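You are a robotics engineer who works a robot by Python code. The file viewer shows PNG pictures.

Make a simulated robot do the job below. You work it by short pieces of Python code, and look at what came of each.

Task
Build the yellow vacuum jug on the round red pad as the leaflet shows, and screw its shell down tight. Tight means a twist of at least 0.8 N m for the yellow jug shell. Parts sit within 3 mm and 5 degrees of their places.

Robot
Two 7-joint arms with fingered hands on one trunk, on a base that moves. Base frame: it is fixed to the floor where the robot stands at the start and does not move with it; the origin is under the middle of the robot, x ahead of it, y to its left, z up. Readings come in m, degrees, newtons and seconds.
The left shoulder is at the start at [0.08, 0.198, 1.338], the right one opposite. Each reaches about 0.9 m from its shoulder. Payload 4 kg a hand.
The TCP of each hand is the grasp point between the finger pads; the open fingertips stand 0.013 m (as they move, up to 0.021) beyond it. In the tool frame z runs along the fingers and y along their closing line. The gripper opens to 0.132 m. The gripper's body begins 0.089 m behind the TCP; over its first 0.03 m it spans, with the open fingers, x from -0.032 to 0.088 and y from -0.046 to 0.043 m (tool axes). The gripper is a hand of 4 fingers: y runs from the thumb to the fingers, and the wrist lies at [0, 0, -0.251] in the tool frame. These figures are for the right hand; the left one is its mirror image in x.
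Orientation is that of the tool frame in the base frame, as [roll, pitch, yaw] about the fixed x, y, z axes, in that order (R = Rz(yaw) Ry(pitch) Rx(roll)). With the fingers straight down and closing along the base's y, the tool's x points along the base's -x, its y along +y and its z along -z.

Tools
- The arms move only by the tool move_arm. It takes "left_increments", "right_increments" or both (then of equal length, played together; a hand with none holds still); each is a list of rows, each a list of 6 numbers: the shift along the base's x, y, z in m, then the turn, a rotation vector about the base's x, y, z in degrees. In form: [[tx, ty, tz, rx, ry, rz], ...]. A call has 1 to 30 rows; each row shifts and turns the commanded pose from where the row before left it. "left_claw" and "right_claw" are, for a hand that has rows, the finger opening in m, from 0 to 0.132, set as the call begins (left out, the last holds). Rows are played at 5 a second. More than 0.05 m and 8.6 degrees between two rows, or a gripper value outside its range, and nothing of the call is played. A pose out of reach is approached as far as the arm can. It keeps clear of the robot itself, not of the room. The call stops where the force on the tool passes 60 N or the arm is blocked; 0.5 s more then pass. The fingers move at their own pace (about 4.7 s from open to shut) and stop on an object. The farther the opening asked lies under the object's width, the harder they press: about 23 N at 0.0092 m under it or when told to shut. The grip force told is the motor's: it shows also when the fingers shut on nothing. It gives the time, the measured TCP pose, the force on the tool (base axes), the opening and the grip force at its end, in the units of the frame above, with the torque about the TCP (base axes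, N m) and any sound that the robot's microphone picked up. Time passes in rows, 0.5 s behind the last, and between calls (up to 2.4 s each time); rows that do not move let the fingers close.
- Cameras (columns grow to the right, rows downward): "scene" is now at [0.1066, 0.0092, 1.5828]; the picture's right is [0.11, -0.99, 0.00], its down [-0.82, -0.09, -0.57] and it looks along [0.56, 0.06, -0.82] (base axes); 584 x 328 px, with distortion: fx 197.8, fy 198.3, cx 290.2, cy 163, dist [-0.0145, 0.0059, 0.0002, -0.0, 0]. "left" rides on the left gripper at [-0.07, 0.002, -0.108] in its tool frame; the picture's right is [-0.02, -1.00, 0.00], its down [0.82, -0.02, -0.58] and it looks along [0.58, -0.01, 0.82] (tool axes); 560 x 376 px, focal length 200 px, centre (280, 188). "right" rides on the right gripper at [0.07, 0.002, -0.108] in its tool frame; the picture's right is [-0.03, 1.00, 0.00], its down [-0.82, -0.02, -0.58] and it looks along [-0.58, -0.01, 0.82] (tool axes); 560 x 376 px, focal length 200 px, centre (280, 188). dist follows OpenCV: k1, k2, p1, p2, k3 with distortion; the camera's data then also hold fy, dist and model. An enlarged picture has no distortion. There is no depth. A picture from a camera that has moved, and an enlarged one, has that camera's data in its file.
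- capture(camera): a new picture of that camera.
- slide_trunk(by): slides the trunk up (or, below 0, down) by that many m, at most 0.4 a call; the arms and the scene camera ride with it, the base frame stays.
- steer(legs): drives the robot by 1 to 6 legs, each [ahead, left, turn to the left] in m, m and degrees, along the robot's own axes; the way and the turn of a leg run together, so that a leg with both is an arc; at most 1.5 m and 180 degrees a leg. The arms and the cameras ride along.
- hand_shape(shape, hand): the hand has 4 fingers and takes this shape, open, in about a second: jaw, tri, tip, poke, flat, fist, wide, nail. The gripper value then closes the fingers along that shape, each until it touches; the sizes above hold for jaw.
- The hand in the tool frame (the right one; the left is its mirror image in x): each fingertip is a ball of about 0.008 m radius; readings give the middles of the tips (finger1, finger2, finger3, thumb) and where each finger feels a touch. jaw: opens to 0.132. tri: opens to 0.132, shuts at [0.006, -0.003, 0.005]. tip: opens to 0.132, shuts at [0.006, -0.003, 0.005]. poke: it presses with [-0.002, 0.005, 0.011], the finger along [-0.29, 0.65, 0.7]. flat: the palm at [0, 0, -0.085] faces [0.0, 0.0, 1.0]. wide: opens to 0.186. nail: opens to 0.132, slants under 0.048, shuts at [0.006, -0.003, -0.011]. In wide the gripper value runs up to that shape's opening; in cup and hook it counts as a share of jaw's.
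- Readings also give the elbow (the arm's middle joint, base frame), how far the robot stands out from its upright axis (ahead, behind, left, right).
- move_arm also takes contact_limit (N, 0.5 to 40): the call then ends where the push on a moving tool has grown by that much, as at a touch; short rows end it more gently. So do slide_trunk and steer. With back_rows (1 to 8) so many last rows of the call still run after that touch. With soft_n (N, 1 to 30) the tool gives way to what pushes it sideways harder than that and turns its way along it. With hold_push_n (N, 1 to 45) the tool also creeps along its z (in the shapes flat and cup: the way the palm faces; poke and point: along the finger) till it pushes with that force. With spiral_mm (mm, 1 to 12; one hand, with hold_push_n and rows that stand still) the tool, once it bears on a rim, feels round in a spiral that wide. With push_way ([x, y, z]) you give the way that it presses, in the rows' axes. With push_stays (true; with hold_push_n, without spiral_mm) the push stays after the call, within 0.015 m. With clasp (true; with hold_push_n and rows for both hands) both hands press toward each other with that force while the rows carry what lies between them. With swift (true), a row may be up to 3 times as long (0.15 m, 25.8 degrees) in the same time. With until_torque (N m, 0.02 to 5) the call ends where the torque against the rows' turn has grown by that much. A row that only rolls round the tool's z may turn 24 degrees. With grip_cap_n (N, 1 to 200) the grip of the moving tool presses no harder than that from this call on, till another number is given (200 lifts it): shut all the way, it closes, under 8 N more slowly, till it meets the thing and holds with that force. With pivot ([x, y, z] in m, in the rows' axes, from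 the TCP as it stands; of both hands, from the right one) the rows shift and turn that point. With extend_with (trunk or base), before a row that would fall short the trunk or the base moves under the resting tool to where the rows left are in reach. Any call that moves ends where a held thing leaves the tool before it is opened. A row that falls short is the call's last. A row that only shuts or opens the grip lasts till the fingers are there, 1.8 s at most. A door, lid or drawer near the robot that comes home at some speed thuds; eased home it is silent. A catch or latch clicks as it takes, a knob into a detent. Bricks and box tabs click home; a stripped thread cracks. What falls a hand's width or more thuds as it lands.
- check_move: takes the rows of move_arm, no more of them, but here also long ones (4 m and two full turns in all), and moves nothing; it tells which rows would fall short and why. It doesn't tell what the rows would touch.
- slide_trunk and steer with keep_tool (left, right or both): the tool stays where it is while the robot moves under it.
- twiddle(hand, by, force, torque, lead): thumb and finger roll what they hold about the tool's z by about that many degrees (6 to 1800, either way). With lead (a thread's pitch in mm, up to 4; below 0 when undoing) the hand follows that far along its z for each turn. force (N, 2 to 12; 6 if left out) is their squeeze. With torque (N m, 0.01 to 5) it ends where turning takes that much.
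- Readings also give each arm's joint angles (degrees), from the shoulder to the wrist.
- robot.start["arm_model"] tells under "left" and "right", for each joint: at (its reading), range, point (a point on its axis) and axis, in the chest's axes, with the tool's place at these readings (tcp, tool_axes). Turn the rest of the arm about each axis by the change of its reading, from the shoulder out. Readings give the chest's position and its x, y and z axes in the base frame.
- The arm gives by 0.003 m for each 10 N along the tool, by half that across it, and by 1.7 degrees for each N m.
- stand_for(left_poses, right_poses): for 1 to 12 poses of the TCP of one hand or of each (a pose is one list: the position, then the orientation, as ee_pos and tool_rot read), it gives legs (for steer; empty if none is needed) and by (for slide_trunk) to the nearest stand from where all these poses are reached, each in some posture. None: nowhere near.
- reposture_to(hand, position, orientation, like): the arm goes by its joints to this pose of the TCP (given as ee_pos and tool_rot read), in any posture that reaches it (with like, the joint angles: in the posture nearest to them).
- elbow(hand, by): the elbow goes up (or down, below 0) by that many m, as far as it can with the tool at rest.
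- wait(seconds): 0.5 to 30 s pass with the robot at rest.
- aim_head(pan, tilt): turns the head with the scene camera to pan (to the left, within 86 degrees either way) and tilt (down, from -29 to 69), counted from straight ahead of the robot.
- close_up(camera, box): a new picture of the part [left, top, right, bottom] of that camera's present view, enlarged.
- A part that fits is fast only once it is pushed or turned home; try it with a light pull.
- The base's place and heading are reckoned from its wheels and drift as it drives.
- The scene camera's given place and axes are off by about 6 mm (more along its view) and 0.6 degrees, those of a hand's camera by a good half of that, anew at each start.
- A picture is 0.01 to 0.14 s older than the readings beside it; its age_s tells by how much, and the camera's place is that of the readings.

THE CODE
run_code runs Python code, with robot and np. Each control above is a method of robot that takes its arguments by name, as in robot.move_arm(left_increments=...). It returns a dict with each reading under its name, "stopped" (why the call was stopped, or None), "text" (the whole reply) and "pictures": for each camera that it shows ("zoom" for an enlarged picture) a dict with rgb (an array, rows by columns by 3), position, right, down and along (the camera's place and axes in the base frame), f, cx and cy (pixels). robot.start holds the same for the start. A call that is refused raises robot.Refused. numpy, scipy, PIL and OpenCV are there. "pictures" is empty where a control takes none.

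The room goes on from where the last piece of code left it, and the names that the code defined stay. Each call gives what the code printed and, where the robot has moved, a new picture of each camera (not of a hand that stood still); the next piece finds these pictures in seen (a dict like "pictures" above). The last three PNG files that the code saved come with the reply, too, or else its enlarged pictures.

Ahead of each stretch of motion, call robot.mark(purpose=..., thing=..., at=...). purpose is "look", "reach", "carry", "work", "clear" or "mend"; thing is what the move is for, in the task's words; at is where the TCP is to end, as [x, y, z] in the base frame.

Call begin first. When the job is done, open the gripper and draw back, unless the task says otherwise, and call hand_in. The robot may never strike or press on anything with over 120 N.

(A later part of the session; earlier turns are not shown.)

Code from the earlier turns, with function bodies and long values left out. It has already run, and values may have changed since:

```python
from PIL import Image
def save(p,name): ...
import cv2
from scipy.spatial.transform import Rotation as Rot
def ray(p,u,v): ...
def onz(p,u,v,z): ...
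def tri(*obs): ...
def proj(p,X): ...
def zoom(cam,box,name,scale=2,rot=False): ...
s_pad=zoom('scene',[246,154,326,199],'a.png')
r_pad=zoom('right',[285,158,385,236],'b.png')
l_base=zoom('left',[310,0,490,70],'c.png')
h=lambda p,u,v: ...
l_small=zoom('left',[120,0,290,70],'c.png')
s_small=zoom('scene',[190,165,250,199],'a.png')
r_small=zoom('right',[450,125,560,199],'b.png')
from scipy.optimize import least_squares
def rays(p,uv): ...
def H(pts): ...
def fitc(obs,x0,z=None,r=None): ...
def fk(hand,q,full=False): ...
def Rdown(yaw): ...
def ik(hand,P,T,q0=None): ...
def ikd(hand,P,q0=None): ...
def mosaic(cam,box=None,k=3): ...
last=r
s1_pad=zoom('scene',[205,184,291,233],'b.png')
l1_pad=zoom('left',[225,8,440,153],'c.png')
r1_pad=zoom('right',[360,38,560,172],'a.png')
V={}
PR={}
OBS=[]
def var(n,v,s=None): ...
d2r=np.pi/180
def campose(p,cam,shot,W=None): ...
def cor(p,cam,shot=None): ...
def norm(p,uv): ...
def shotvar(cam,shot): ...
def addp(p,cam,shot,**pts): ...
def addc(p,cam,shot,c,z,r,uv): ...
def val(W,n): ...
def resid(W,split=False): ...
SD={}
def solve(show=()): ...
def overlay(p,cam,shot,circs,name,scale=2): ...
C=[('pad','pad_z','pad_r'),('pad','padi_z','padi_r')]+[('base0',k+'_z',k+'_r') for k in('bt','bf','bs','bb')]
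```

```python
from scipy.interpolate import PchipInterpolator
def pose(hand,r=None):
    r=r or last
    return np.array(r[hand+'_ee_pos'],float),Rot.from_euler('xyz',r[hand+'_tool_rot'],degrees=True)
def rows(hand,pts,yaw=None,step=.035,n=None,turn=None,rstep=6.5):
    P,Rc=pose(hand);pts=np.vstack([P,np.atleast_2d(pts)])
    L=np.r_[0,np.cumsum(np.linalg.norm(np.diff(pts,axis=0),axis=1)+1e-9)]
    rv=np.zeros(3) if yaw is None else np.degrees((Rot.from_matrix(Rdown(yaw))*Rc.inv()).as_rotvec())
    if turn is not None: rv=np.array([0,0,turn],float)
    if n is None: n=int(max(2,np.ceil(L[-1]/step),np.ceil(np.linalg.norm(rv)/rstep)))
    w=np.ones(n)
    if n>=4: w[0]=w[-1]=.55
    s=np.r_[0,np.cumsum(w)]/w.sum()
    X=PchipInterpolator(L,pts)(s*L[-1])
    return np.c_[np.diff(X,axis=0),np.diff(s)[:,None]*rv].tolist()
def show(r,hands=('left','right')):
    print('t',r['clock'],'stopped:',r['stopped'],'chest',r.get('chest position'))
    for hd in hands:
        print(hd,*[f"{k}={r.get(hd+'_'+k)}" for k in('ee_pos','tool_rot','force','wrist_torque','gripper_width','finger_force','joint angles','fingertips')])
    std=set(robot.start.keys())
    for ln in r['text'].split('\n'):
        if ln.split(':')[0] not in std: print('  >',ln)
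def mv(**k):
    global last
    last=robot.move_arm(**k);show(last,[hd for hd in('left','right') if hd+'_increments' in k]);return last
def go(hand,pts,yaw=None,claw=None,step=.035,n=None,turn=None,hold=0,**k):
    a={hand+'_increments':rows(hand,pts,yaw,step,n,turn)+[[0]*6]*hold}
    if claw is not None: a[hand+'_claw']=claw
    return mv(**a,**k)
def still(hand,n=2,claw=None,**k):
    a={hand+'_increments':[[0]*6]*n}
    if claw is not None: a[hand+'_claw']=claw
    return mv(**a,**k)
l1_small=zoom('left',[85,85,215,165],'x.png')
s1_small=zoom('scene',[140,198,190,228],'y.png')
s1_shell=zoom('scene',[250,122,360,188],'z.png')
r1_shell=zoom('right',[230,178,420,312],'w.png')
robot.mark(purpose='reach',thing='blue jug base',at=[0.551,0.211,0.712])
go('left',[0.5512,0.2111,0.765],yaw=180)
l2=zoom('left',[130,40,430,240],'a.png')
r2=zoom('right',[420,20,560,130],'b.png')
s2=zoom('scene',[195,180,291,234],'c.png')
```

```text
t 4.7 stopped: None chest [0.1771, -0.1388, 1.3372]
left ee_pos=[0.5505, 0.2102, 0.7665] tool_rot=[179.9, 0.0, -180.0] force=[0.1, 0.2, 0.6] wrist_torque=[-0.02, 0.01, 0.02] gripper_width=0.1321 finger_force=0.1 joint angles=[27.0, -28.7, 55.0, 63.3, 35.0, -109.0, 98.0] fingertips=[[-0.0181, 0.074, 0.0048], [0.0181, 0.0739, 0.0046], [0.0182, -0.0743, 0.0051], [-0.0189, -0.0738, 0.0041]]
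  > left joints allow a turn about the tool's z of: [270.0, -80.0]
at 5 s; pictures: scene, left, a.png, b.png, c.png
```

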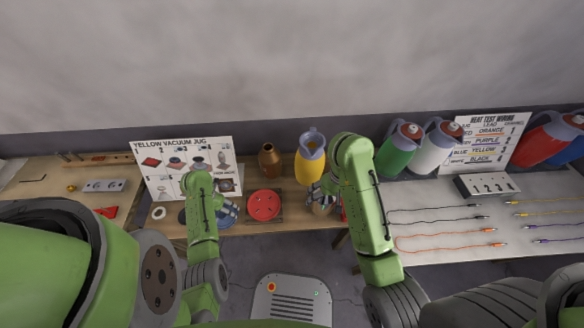

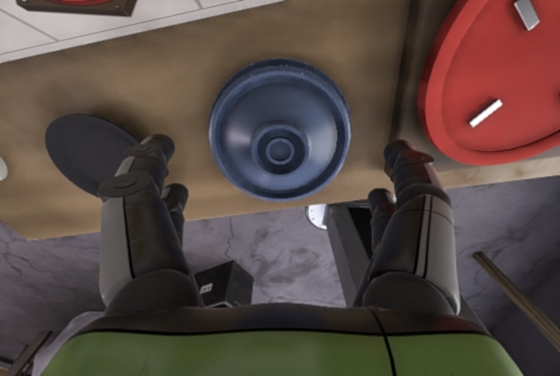

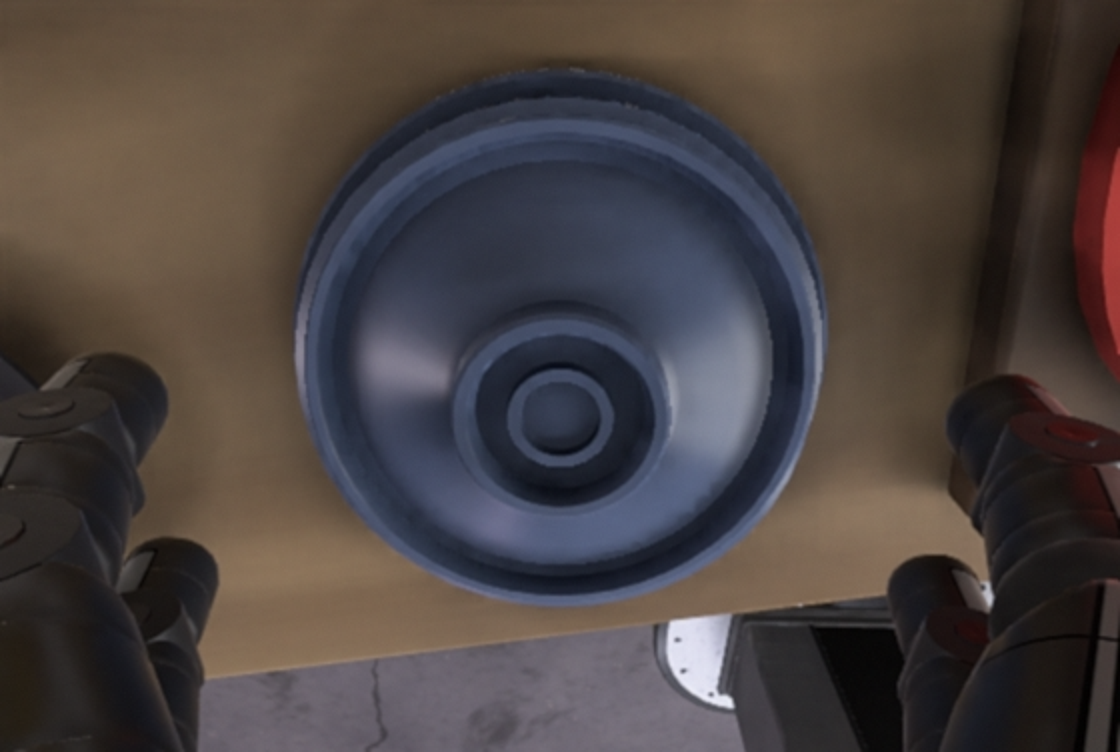

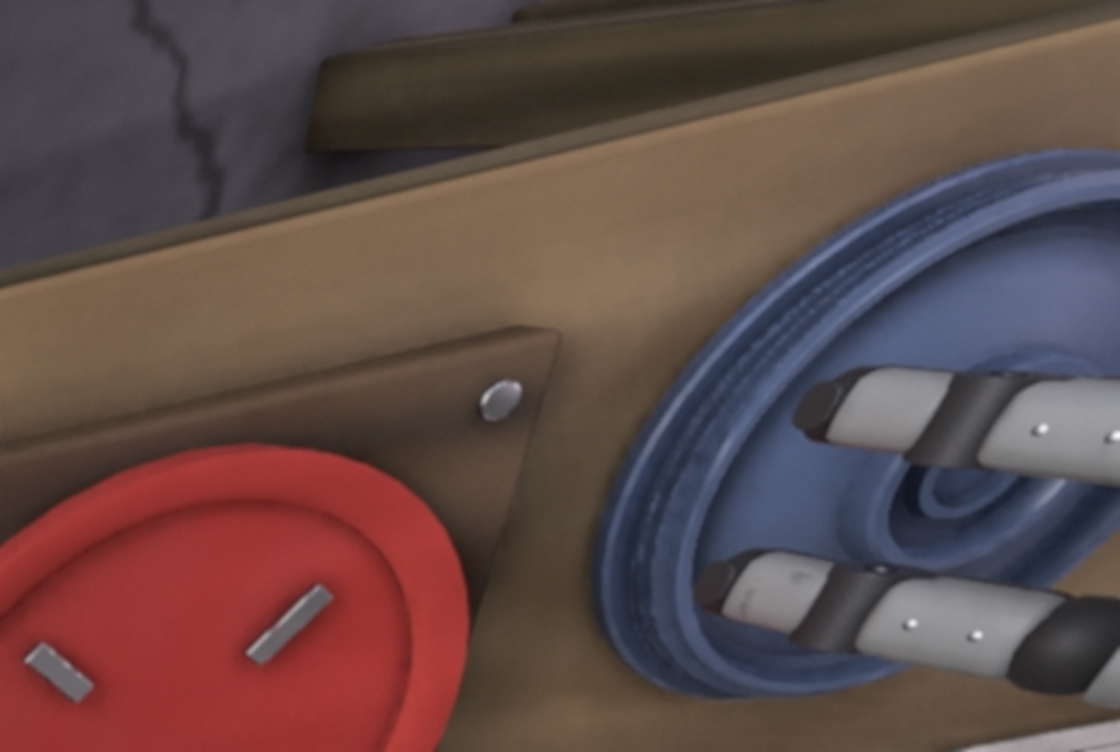

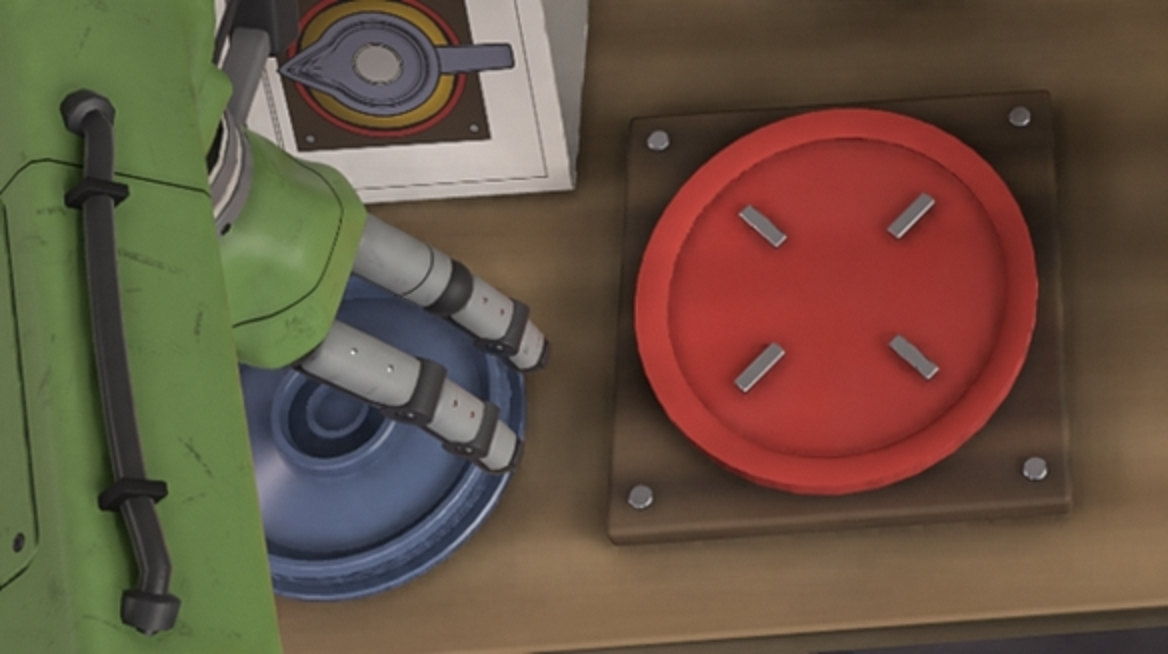

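```python
addc(l2,'left',2,'base0','bs_z','bs_r',[(508,418),(523,383),(561,368),(598,383),(614,418),(598,453),(561,468),(523,453)])
addc(l2,'left',2,'base0','bb_z','bb_r',[(474,420),(498,362),(561,335),(625,362),(652,420)])
addc(l2,'left',2,'base0','bf_z','bf_r',[(297,320),(335,197),(440,96),(561,68),(685,97),(790,203),(828,320)])
var('bu_z',.713,.02);var('bu_r',.057,.02)
addc(l2,'left',2,'base0','bu_z','bu_r',[(306,360),(345,233),(440,147),(561,117),(685,148),(780,240),(816,365),(775,505),(680,580),(561,606),(440,578),(345,495)])
solve(['cam_left','pad','pad_z','padi_z','base0','bt_z','bt_r','bu_z','bu_r','bf_z','bf_r','bs_z','bs_r','bb_z','bb_r'])
def tips(hand,r=None):
    r=r or last;P,Rc=pose(hand,r);return P+Rc.apply(np.array(r[hand+'_fingertips']))
def balls(p,cam,shot,X,name,rad=.008):
    q=cor(p,cam,shot);im=cv2.resize(np.asarray(p['rgb']).astype(np.uint8),None,fx=2,fy=2,interpolation=cv2.INTER_CUBIC)
    a=np.linspace(0,2*np.pi,36,endpoint=False)
    for x in X:
        d=x-q['position'];d/=np.linalg.norm(d);e1=np.cross(d,[1,0,0]);e1/=np.linalg.norm(e1);e2=np.cross(d,e1)
        for u,v in (proj(q,x+rad*(np.outer(np.cos(a),e1)+np.outer(np.sin(a),e2)))+.5)*2-.5: cv2.circle(im,(int(round(u)),int(round(v))),1,(0,255,0),-1)
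    Image.fromarray(im).save(name)
balls(l2,'left',2,tips('left'),'a.png');balls(r2,'right',1,tips('left'),'b.png')
l2_cu=zoom('left',[0,100,170,214],'c.png')
```

```text
rms 0.9552510859815319
  big ('right', 0, ('pad', 'pad_z', 'pad_r')) [ 3.3 -3.4 -2.6  1.1  3.2  0.1  0.2]
  big ('right', 1, ('base0', 'bb_z', 'bb_r')) [0.7 1.9 1.2 6.1 5.2 1.4]
cam_left [ 0.0024  0.0007  0.0006  0.0027  0.0025 -0.0028] +- [0.002  0.0018 0.0021 0.0026 0.0025 0.0029]
pad [0.6178 0.034 ] +- [0.0018 0.0019]
pad_z [0.724] +- [0.0025]
padi_z [0.7209] +- [0.0024]
base0 [0.5505 0.2069] +- [0.0019 0.002 ]
bt_z [0.7159] +- [0.0024]
bt_r [0.0582] +- [0.0003]
bu_z [0.72] +- [0.0024]
bu_r [0.0564] +- [0.0004]
bf_z [0.7016] +- [0.0023]
bf_r [0.0633] +- [0.0004]
bs_z [0.7249] +- [0.0023]
bs_r [0.0117] +- [0.0001]
bb_z [0.7266] +- [0.0024]
bb_r [0.0191] +- [0.0002]
at 5 s; pictures: a.png, b.png, c.png
```

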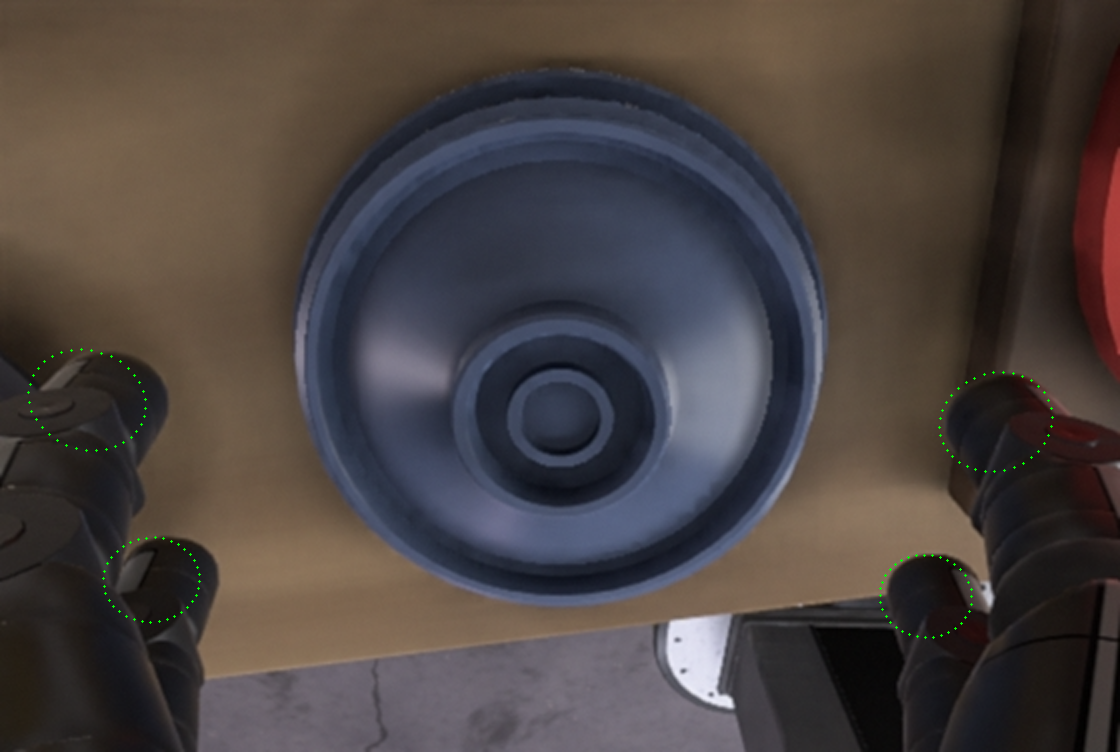

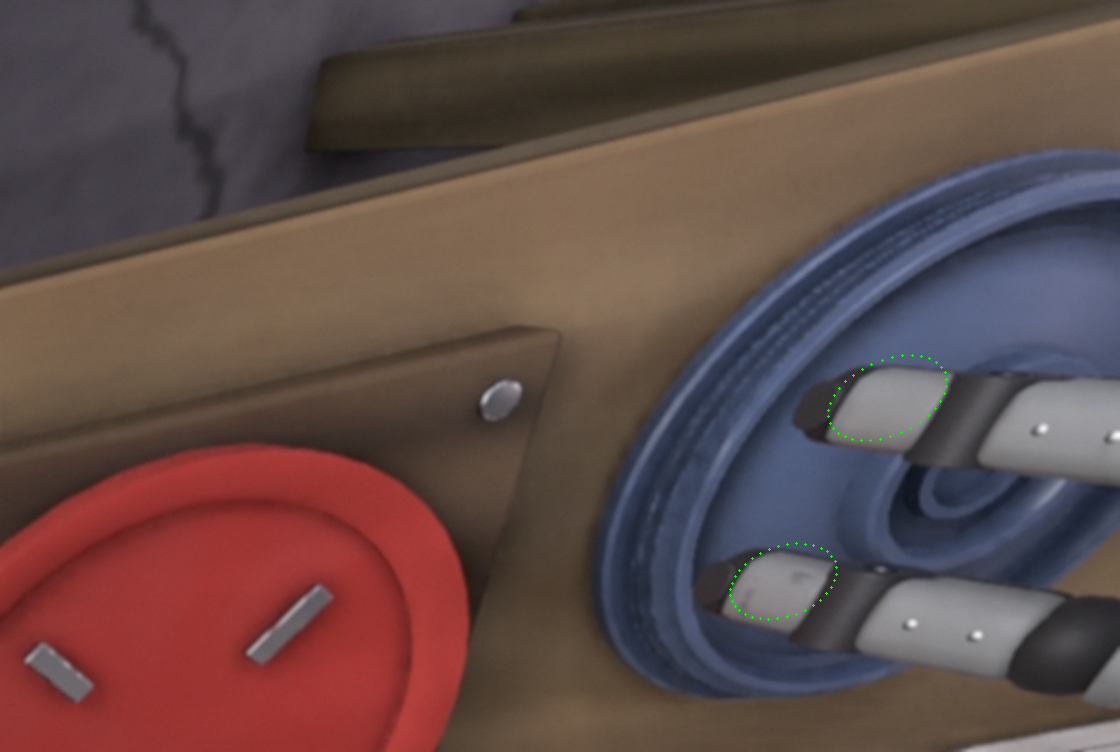

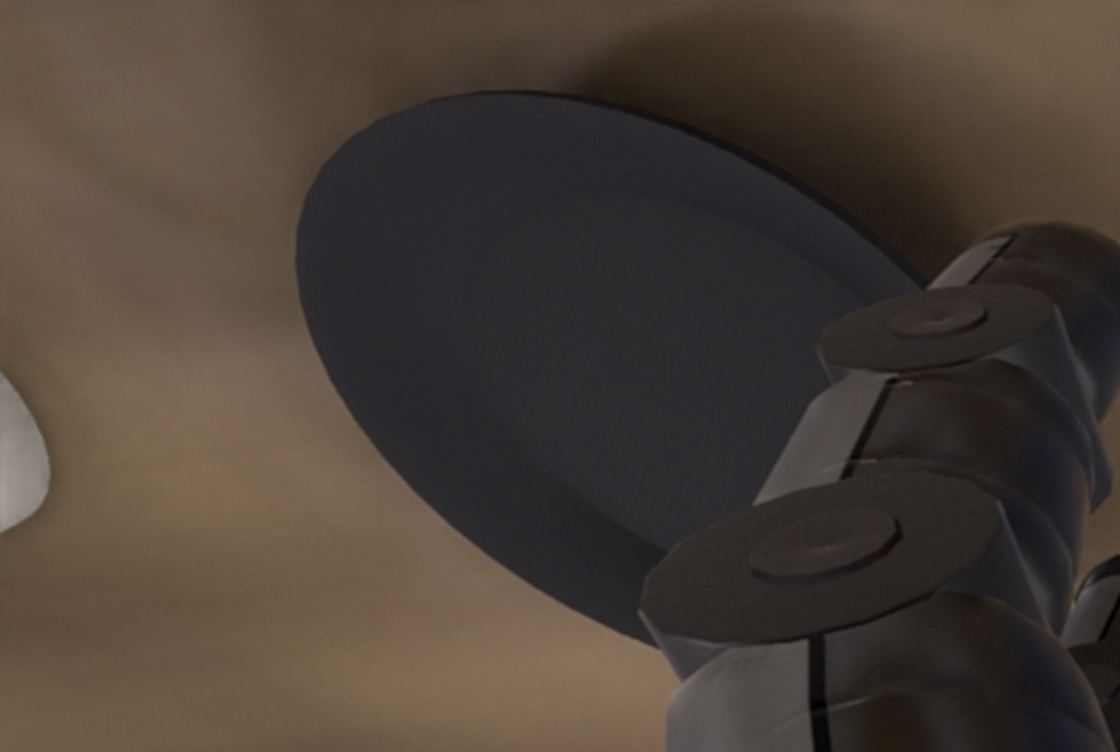

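```python
r2f=zoom('right',[130,40,430,240],'a.png')
l2p=zoom('left',[380,0,560,200],'b.png')
def re(p,name,scale=2,gain=1):
    im=Image.fromarray(np.clip(np.asarray(p['rgb'])*float(gain),0,255).astype(np.uint8));im.resize((im.width*scale,im.height*scale),Image.BICUBIC).save(name)
re(l1_small,'c.png')
st2=last
```

```text
at 5 s; pictures: a.png, b.png, c.png
```

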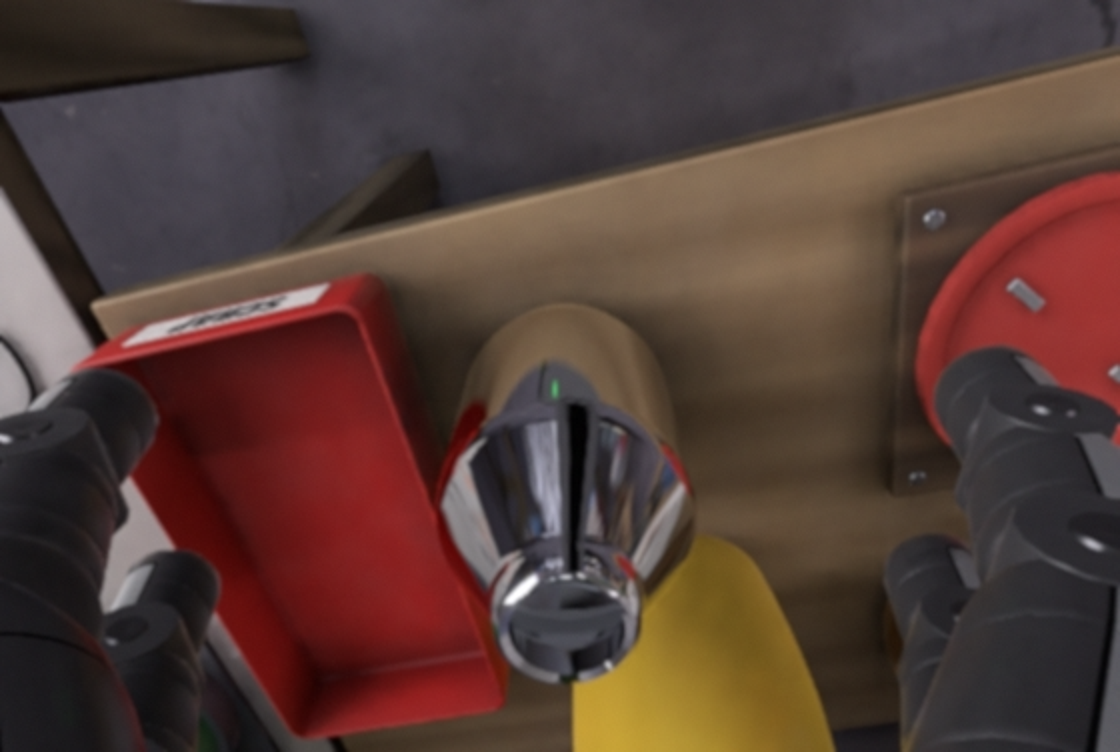

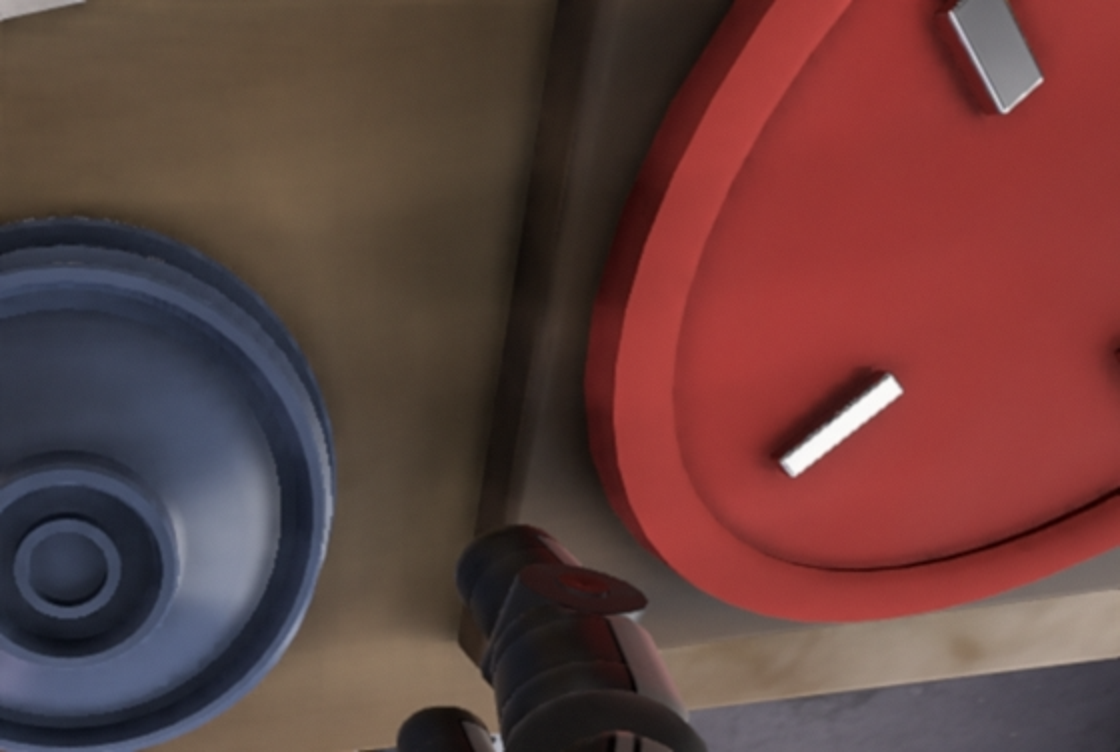

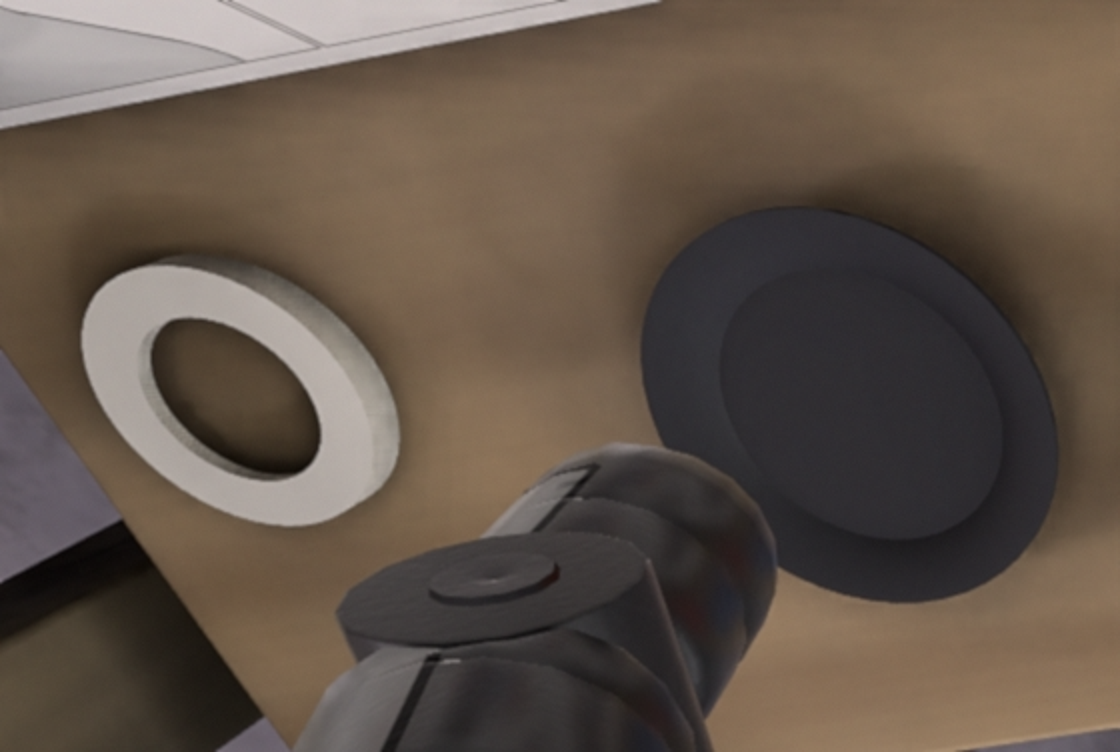

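```python
tl=tips('left',st2);tr=tips('right',st2)
var('tLn',(tl[0]+tl[3])/2,[.001,.0003,.0015]);var('tLf',(tl[1]+tl[2])/2,[.001,.0003,.0015])
var('tRn',(tr[0]+tr[3])/2,[.001,.0003,.0015]);var('tRf',(tr[1]+tr[2])/2,[.001,.0003,.0015])
addp(l2,'left',2,tLn=(557.5,413.5),tLf=(553,585))
addp(r2f,'right',2,tRn=(547,409),tRf=(553,581),NR=(934,218),FR=(916,477),kNR=(1026,294))
addp(r2,'right',2,NL=(502,400),kNL=(290,625))
addp(l2p,'left',2,kNL=(843,425))
addc(l2p,'left',2,'pad','pad_z','pad_r',[(772,0),(700,120),(640,270),(615,400),(630,505),(720,595),(840,621),(1000,589),(1110,540)])
addc(l2p,'left',2,'pad','padi_z','padi_r',[(850,3),(760,125),(690,280),(675,400),(705,500),(850,571),(1000,548),(1110,498)])
var('cu0',[.529,.368],1);var('ring0',[.526,.513],1)
for n,v in dict(cu_z=.715,cu_r=.045,cf_z=.71,cf_r=.03,rh_z=.708,rh_r=.018,ro_r=.028,rb_z=.70,rb_r=.03).items(): var(n,v,.02)
addc(l2_cu,'left',2,'cu0','cu_z','cu_r',[(296,260),(320,170),(400,112),(500,93),(620,113),(760,170),(880,255),(330,385),(430,510),(560,602),(640,641)])
addc(l1_small,'left',1,'cu0','cu_z','cu_r',[(641,360),(675,258),(790,207),(920,243),(1020,340),(1058,455),(1020,560),(910,602),(800,578)])
addc(l_small,'left',0,'cu0','cu_z','cu_r',[(660,40),(672,140),(720,245),(800,315),(880,333),(980,295),(1045,195),(1069,80)])
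addc(r_small,'right',0,'cu0','cu_z','cu_r',[(186,490),(230,565),(320,585),(450,556),(580,480),(660,390),(685,300),(650,235),(560,210),(440,236)])
addc(s_small,'scene',0,'cu0','cu_z','cu_r',[(584,400),(620,485),(730,527),(850,485),(920,410),(937,340),(905,257),(790,215),(620,300)])
addc(l1_small,'left',1,'cu0','cf_z','cf_r',[(720,375),(745,300),(825,270),(920,298),(1002,435),(975,512),(900,540),(800,503)])
addc(l2_cu,'left',2,'cu0','cf_z','cf_r',[(465,310),(500,225),(600,193),(720,212),(850,290),(520,435),(650,542)])
addc(l_small,'left',0,'cu0','cf_z','cf_r',[(730,70),(770,200),(880,264),(975,205),(1008,85)])
addc(r_small,'right',0,'cu0','cf_z','cf_r',[(230,455),(320,519),(480,467),(580,330),(490,263),(350,305)])
addc(l1_small,'left',1,'ring0','rh_z','rh_r',[(139,365),(155,328),(195,317),(260,342),(308,395),(321,437),(305,470),(270,480),(210,459),(160,412)])
addc(l_small,'left',0,'ring0','rh_z','rh_r',[(136,40),(148,108),(198,173),(255,190),(295,165),(311,110),(295,45)])
addc(r_small,'right',0,'ring0','rh_z','rh_r',[(985,415),(1010,365),(1060,325),(1110,302),(1000,440),(1040,445),(1100,428)])
addc(s_small,'scene',0,'ring0','rh_z','rh_r',[(200,288),(250,269),(290,285),(301,315),(280,365),(215,395)])
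addc(l1_small,'left',1,'ring0','rh_z','ro_r',[(81,340),(100,288),(160,265),(260,292),(345,375),(373,455),(350,508),(290,526),(200,497),(115,420)])
addc(l_small,'left',0,'ring0','rh_z','ro_r',[(78,20),(110,140),(200,232),(280,251)])
addc(r_small,'right',0,'ring0','rh_z','ro_r',[(918,440),(985,490),(1100,456)])
addc(l1_small,'left',1,'ring0','rb_z','rb_r',[(200,254),(290,285),(370,360),(400,435)])
addc(r_small,'right',0,'ring0','rb_z','rb_r',[(872,415),(890,360),(950,300),(1030,252),(1100,227)])
addc(s_small,'scene',0,'ring0','rb_z','rb_r',[(358,330),(330,398),(260,445)])
solve(['cam_left','cam_right','cam_scene','pad','pad_z','padi_z','padi_r','NL','kNL','base0','bt_z','bt_r','bu_z','bu_r','bf_z','bf_r','bb_z','cu0','cu_z','cu_r','cf_z','cf_r','ring0','rh_z','rh_r','ro_r','rb_z','rb_r'])
```

```text
rms 0.9991897621437985
  big ('right', 0, ('pad', 'pad_z', 'pad_r')) [ 2.8 -3.2 -1.9  1.8  4.   0.7  0.4]
  big ('right', 1, ('base0', 'bb_z', 'bb_r')) [0.7 1.9 1.2 6.2 5.2 1.4]
  big ('right', 0, ('cu0', 'cf_z', 'cf_r')) [ 3.9 -0.5  2.1  1.5 -0.2  2.2]
cam_left [ 0.0004  0.0012  0.0005  0.0042  0.0034 -0.0011] +- [0.0006 0.0009 0.0016 0.002  0.002  0.0025]
cam_right [ 0.0021  0.0014 -0.0013 -0.0013 -0.0039 -0.0006] +- [0.0006 0.0009 0.0017 0.0025 0.0024 0.0023]
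cam_scene [ 0.0011  0.0009  0.0018 -0.0079 -0.0045 -0.0001] +- [0.0026 0.0029 0.003  0.0032 0.003  0.0026]
pad [0.6181 0.0351] +- [0.0009 0.0004]
pad_z [0.7233] +- [0.0015]
padi_z [0.721] +- [0.0015]
padi_r [0.0641] +- [0.0001]
NL [0.534  0.0926 0.7151] +- [0.0009 0.0004 0.0015]
kNL [0.5847 0.0579 0.7232] +- [0.0009 0.0004 0.0015]
base0 [0.5505 0.2087] +- [0.001  0.0003]
bt_z [0.7158] +- [0.0015]
bt_r [0.0585] +- [0.0002]
bu_z [0.7197] +- [0.0016]
bu_r [0.0565] +- [0.0002]
bf_z [0.7013] +- [0.0015]
bf_r [0.0635] +- [0.0002]
bb_z [0.7266] +- [0.0015]
cu0 [0.5283 0.367 ] +- [0.0012 0.0006]
cu_z [0.7153] +- [0.0016]
cu_r [0.0449] +- [0.0001]
cf_z [0.7088] +- [0.0016]
cf_r [0.0312] +- [0.0001]
ring0 [0.5256 0.5113] +- [0.0015 0.0009]
rh_z [0.7077] +- [0.0018]
rh_r [0.0186] +- [0.0001]
ro_r [0.03] +- [0.0001]
rb_z [0.6969] +- [0.0018]
rb_r [0.0292] +- [0.0004]
at 5 s; pictures: none, as the robot has not moved
```

```python
go('left',[0.5505,0.2087,0.7185],yaw=180,n=4)
still('left',3,claw=0.10,grip_cap_n=15)
l3=zoom('left',[130,60,430,260],'a.png')
r3=zoom('right',[440,30,560,130],'b.png')
```

```text
t 5.9 stopped: None chest [0.1772, -0.1388, 1.3372]
left ee_pos=[0.5502, 0.2088, 0.7175] tool_rot=[180.0, -0.1, -180.0] force=[0.5, 1.5, 0.3] wrist_torque=[0.01, 0.0, 0.02] gripper_width=0.1321 finger_force=0.0 joint angles=[26.9, -24.0, 47.8, 58.7, 30.4, -99.2, 93.5] fingertips=[[-0.0181, 0.074, 0.0048], [0.0181, 0.0739, 0.0046], [0.0182, -0.0743, 0.0051], [-0.0189, -0.0738, 0.0041]]
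  > left joints allow a turn about the tool's z of: [270.0, -80.0]
t 7.3 stopped: None chest [0.1768, -0.139, 1.3373]
left ee_pos=[0.5498, 0.2097, 0.7193] tool_rot=[180.0, 0.0, -180.0] force=[0.3, 0.2, 2.9] wrist_torque=[-0.05, -0.05, 0.0] gripper_width=0.1072 finger_force=15.1 joint angles=[27.0, -24.1, 47.9, 58.9, 30.5, -99.3, 93.4] fingertips=[[-0.0185, 0.0596, 0.0069], [0.0182, 0.0572, 0.0058], [0.0182, -0.061, 0.0058], [-0.0191, -0.0625, 0.0061]]
  > left_mean force: [-0.15, 0.44, 1.17]
  > left_touch: [[-0.0157, 0.0559, 0.006], [0.0171, 0.0532, 0.0072], [0.0164, -0.0565, 0.0059], [-0.0176, -0.0584, 0.0039]]
  > right_mean force: [-0.09, -0.07, -0.28]
  > left joints allow a turn about the tool's z of: [270.0, -80.0]
at 7 s; pictures: scene, left, a.png, b.png
```

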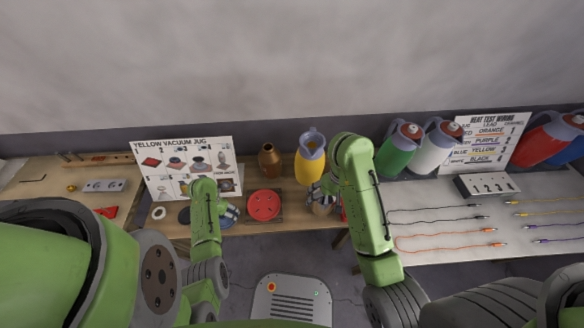

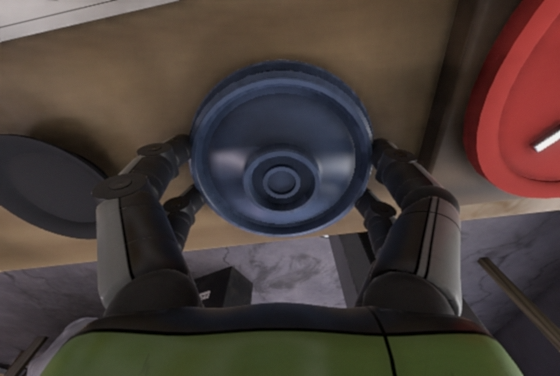

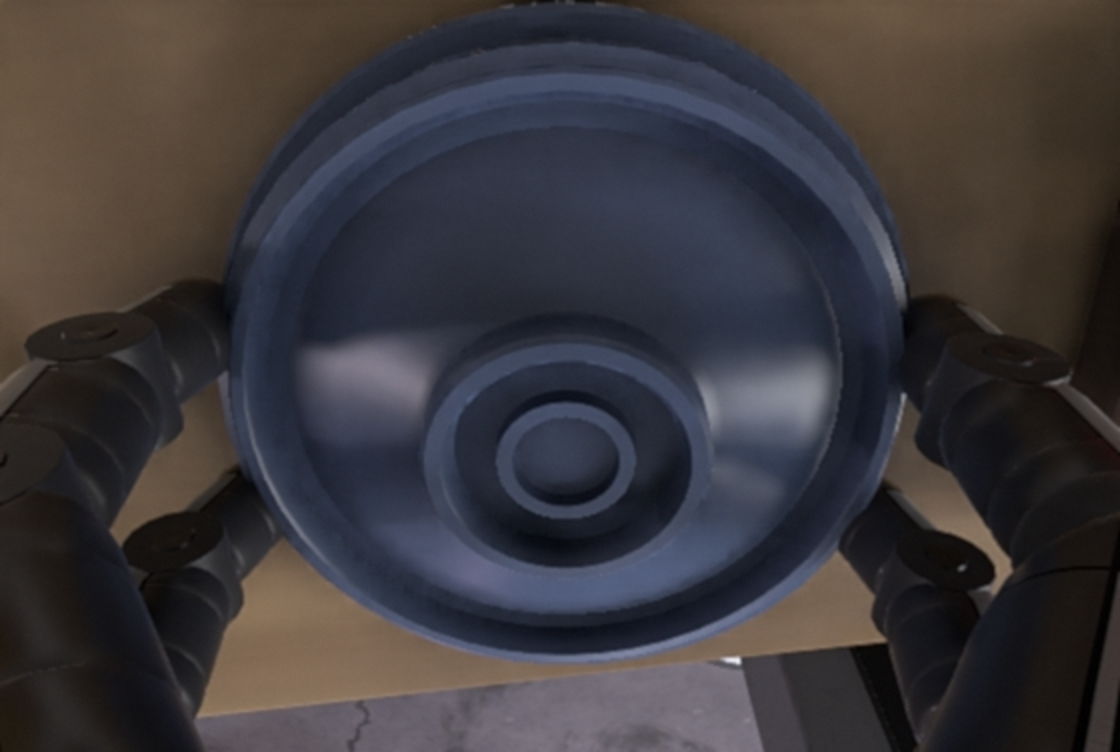

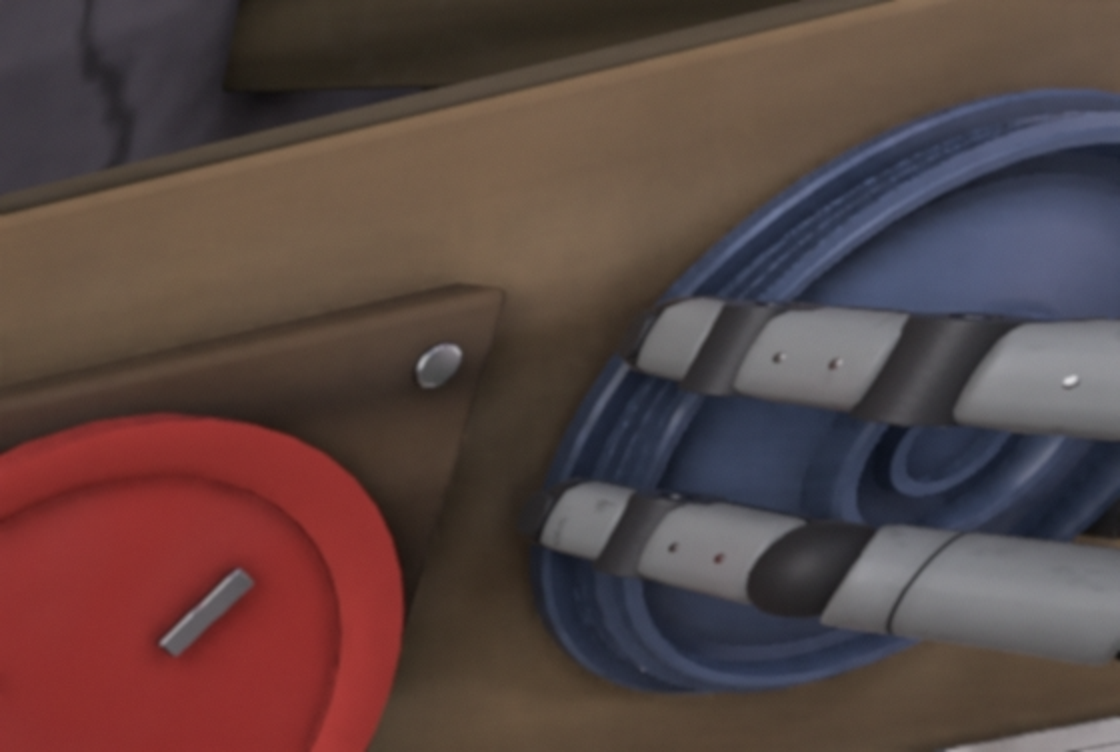

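```python
st3=last
q=cor(l3,'left',3)
b1=fitc([(q,H([(242,370),(290,225),(420,110),(565,73),(720,115),(840,235),(890,380),(835,545),(710,632),(565,660),(420,628),(295,535)]))],[.55,.21,.72,.056],r=V['bu_r'][0])
b2=fitc([(q,H([(496,460),(517,420),(566,402),(615,420),(636,460),(615,502),(566,519),(517,502)]))],[.55,.21,.72,.056],z=V['bs_z'][0])
print(b1,b2)
off=(b1[0][:2]+b2[0][:2])/2-pose('left')[0][:2];print(off)
T=V['pad']-off
robot.mark(purpose='carry',thing='blue jug base',at=[T[0],T[1],0.739])
go('left',[[0.552,0.205,0.755],[0.57,0.16,0.775],[0.61,0.06,0.768],[T[0],T[1],0.752]],yaw=180,step=.03)
l4=zoom('left',[80,0,480,268],'a.png')
r4=zoom('right',[360,60,500,175],'b.png')
s4=zoom('scene',[235,184,295,226],'c.png')
```

```text
(array([0.5484, 0.2073, 0.715 , 0.0565]), 0.0009017939006958722) (array([0.5505, 0.208 , 0.7247, 0.0115]), 6.444432427240816e-05)
[-0.0003 -0.0021]
t 9.5 stopped: None chest [0.1772, -0.1392, 1.3372]
left ee_pos=[0.6191, 0.0353, 0.7487] tool_rot=[-179.9, 0.1, 180.0] force=[0.2, 0.0, -0.7] wrist_torque=[0.0, -0.04, -0.02] gripper_width=0.1073 finger_force=15.3 joint angles=[-3.6, -21.5, 54.9, 52.2, 32.3, -103.2, 125.8] fingertips=[[-0.0185, 0.0596, 0.0069], [0.0182, 0.0572, 0.0058], [0.0182, -0.061, 0.0058], [-0.0191, -0.0625, 0.0061]]
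  > left_touch: [[-0.0156, 0.0555, 0.0055], [0.0166, 0.0543, 0.0069], [0.0162, -0.0563, 0.0052], [-0.0172, -0.0583, 0.0048]]
  > left joints allow a turn about the tool's z of: [300.0, -50.0]
at 10 s; pictures: scene, left, a.png, b.png, c.png
```

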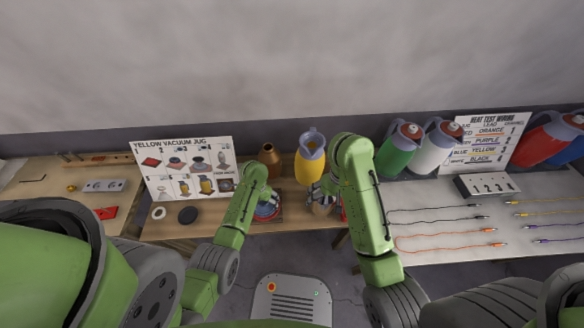

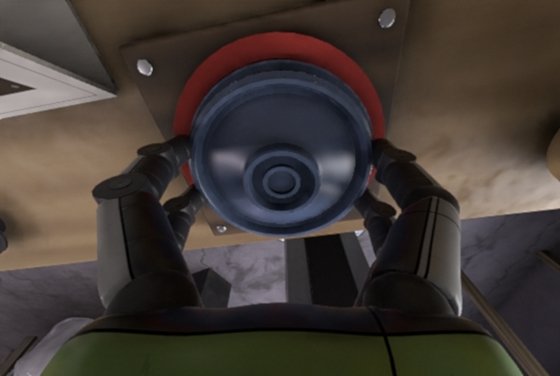

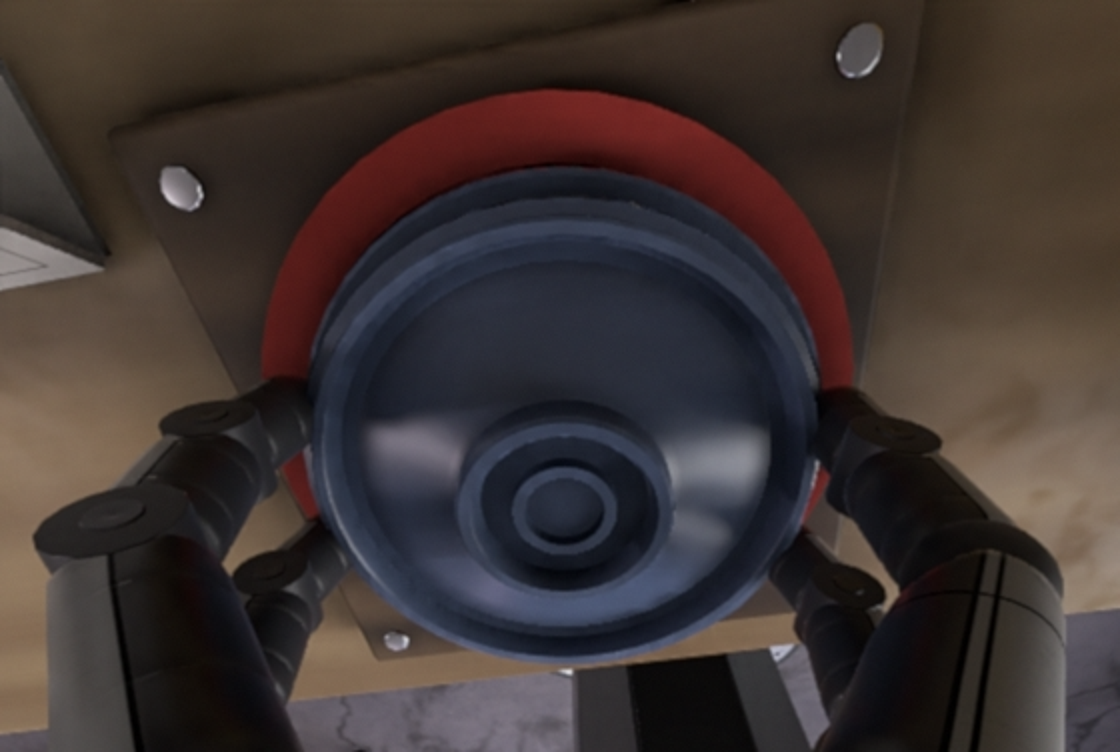

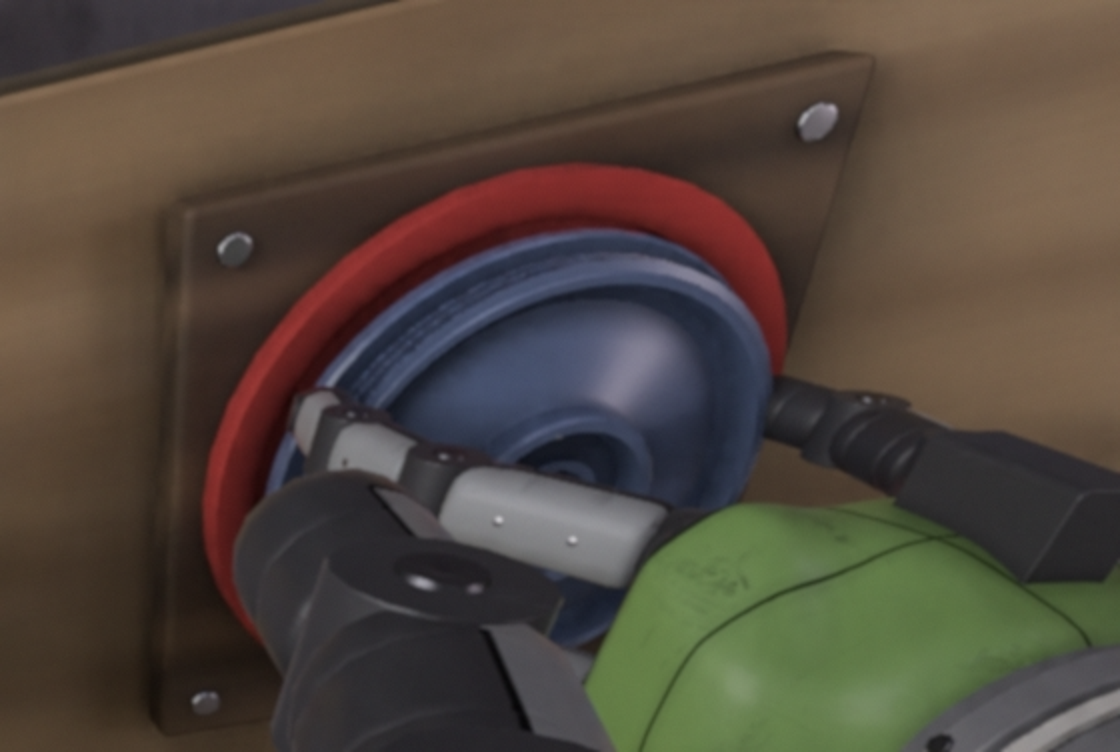

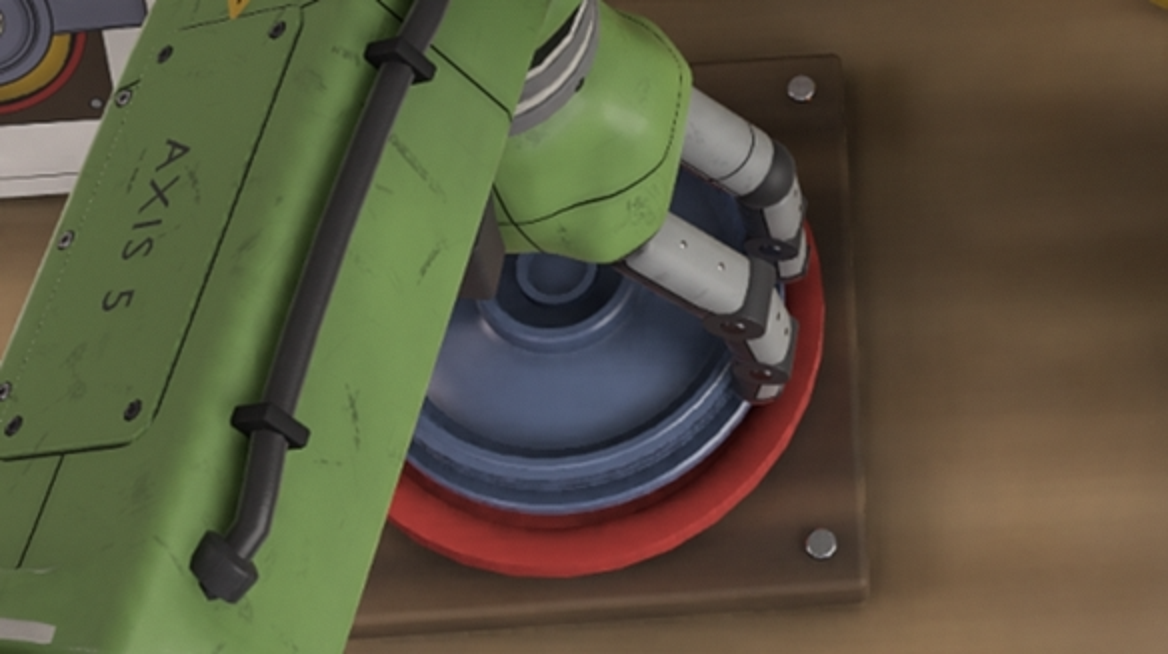

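```python
st4=last
addp(l4,'left',4,FL=(181,189),FR=(860,51),NL=(396,640))
addc(l4,'left',4,'pad','pad_z','pad_r',[(262,360),(300,230),(410,128),(555,89),(700,124),(810,228),(854,370)])
addp(r4,'right',4,NL=(818,121),NR=(236,249),FR=(205,703))
addp(s4,'scene',4,FR=(801,88),NR=(821,543))
var('base4',[.619,.034],1);var('dz4',.03,.02)
addc(l4,'left',4,'base4','bs_z+dz4','bs_r',[(512,511),(528,480),(565,466),(602,480),(617,511),(602,542),(565,555),(528,542)])
addc(l4,'left',4,'base4','bf_z+dz4','bf_r',[(312,360),(360,260),(450,191),(562,166),(680,193),(770,265),(818,370)])
addc(l4,'left',4,'base4','bu_z+dz4','bu_r',[(563,220),(430,260),(700,262),(563,663),(420,624),(705,624)])
addc(r4,'right',4,'base4','bf_z+dz4','bf_r',[(267,490),(340,355),(460,263),(590,228),(690,252)])
addc(r4,'right',4,'base4','bu_z+dz4','bu_r',[(375,400),(490,300),(630,263),(730,300),(768,400),(745,490)])
addc(s4,'scene',4,'base4','bf_z+dz4','bf_r',[(408,460),(470,498),(550,513),(650,492),(745,415)])
addc(s4,'scene',4,'base4','bs_z+dz4','bs_r',[(516,268),(528,295),(555,305),(584,294),(596,268)])
solve(['pad','pad_z','padi_z','base4','dz4','bf_z'])
rr=robot.capture(camera='left');print(rr['text'])
print(rr['pictures']['left']['position'],l4['position'],last['pictures']['left']['position'] if 'left' in last['pictures'] else None)
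```

```text
rms 1.0010959001859412
  big ('right', 0, ('pad', 'pad_z', 'pad_r')) [ 2.8 -3.2 -2.   1.7  3.9  0.6  0.4]
  big ('right', 1, ('base0', 'bb_z', 'bb_r')) [0.5 1.7 1.2 6.4 5.4 1.4]
  big ('right', 0, ('cu0', 'cf_z', 'cf_r')) [ 3.8 -0.5  2.1  1.6 -0.3  2.1]
  big ('right', 4, ('base4', 'bu_z+dz4', 'bu_r')) [ 1.1  3.6  2.9  0.7 -0.1  1.7]
pad [0.6179 0.0352] +- [0.0008 0.0004]
pad_z [0.7236] +- [0.0014]
padi_z [0.7213] +- [0.0014]
base4 [0.618  0.0339] +- [0.0008 0.0004]
dz4 [0.03] +- [0.0005]
bf_z [0.7018] +- [0.0014]
taken
[0.6875 0.0388 0.8587] [0.6875 0.0388 0.8587] None
at 10 s; pictures: none, as the robot has not moved
```

```python
mv(left_increments=[[0,0.0013,-0.003,0,0,0]]+[[0,0,-0.002,0,0,0]]*2+[[0,0,-0.001,0,0,0]]*7,contact_limit=5)
l5=zoom('left',[80,0,480,268],'a.png')
r5=zoom('right',[360,60,500,175],'b.png')
s5=zoom('scene',[235,184,295,226],'c.png')
```

```text
t 11.9 stopped: stopped in row 10 (left hand): the force on the tool changed by as much as was asked; the commanded pose now lies on the row's line, as far along as the tool got chest [0.1775, -0.1393, 1.3372]
left ee_pos=[0.6202, 0.0363, 0.7405] tool_rot=[-179.9, 0.1, 180.0] force=[-0.3, 0.4, -0.9] wrist_torque=[0.02, -0.02, -0.01] gripper_width=0.1072 finger_force=14.5 joint angles=[-3.5, -20.5, 53.5, 51.3, 31.5, -101.4, 124.9] fingertips=[[-0.0185, 0.0596, 0.0069], [0.0182, 0.0572, 0.0058], [0.0182, -0.061, 0.0058], [-0.0191, -0.0625, 0.0061]]
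  > left_touch: [[-0.0161, 0.0561, 0.0061], [0.0165, 0.0539, 0.0071], [0.0162, -0.0558, 0.006], [-0.0166, -0.0579, 0.0039]]
  > left joints allow a turn about the tool's z of: [300.0, -50.0]
  > stopped in row 10 (left hand): the force on the tool changed by as much as was asked; the commanded pose now lies on the row's line, as far along as the tool got
at 12 s; pictures: scene, left, a.png, b.png, c.png
```

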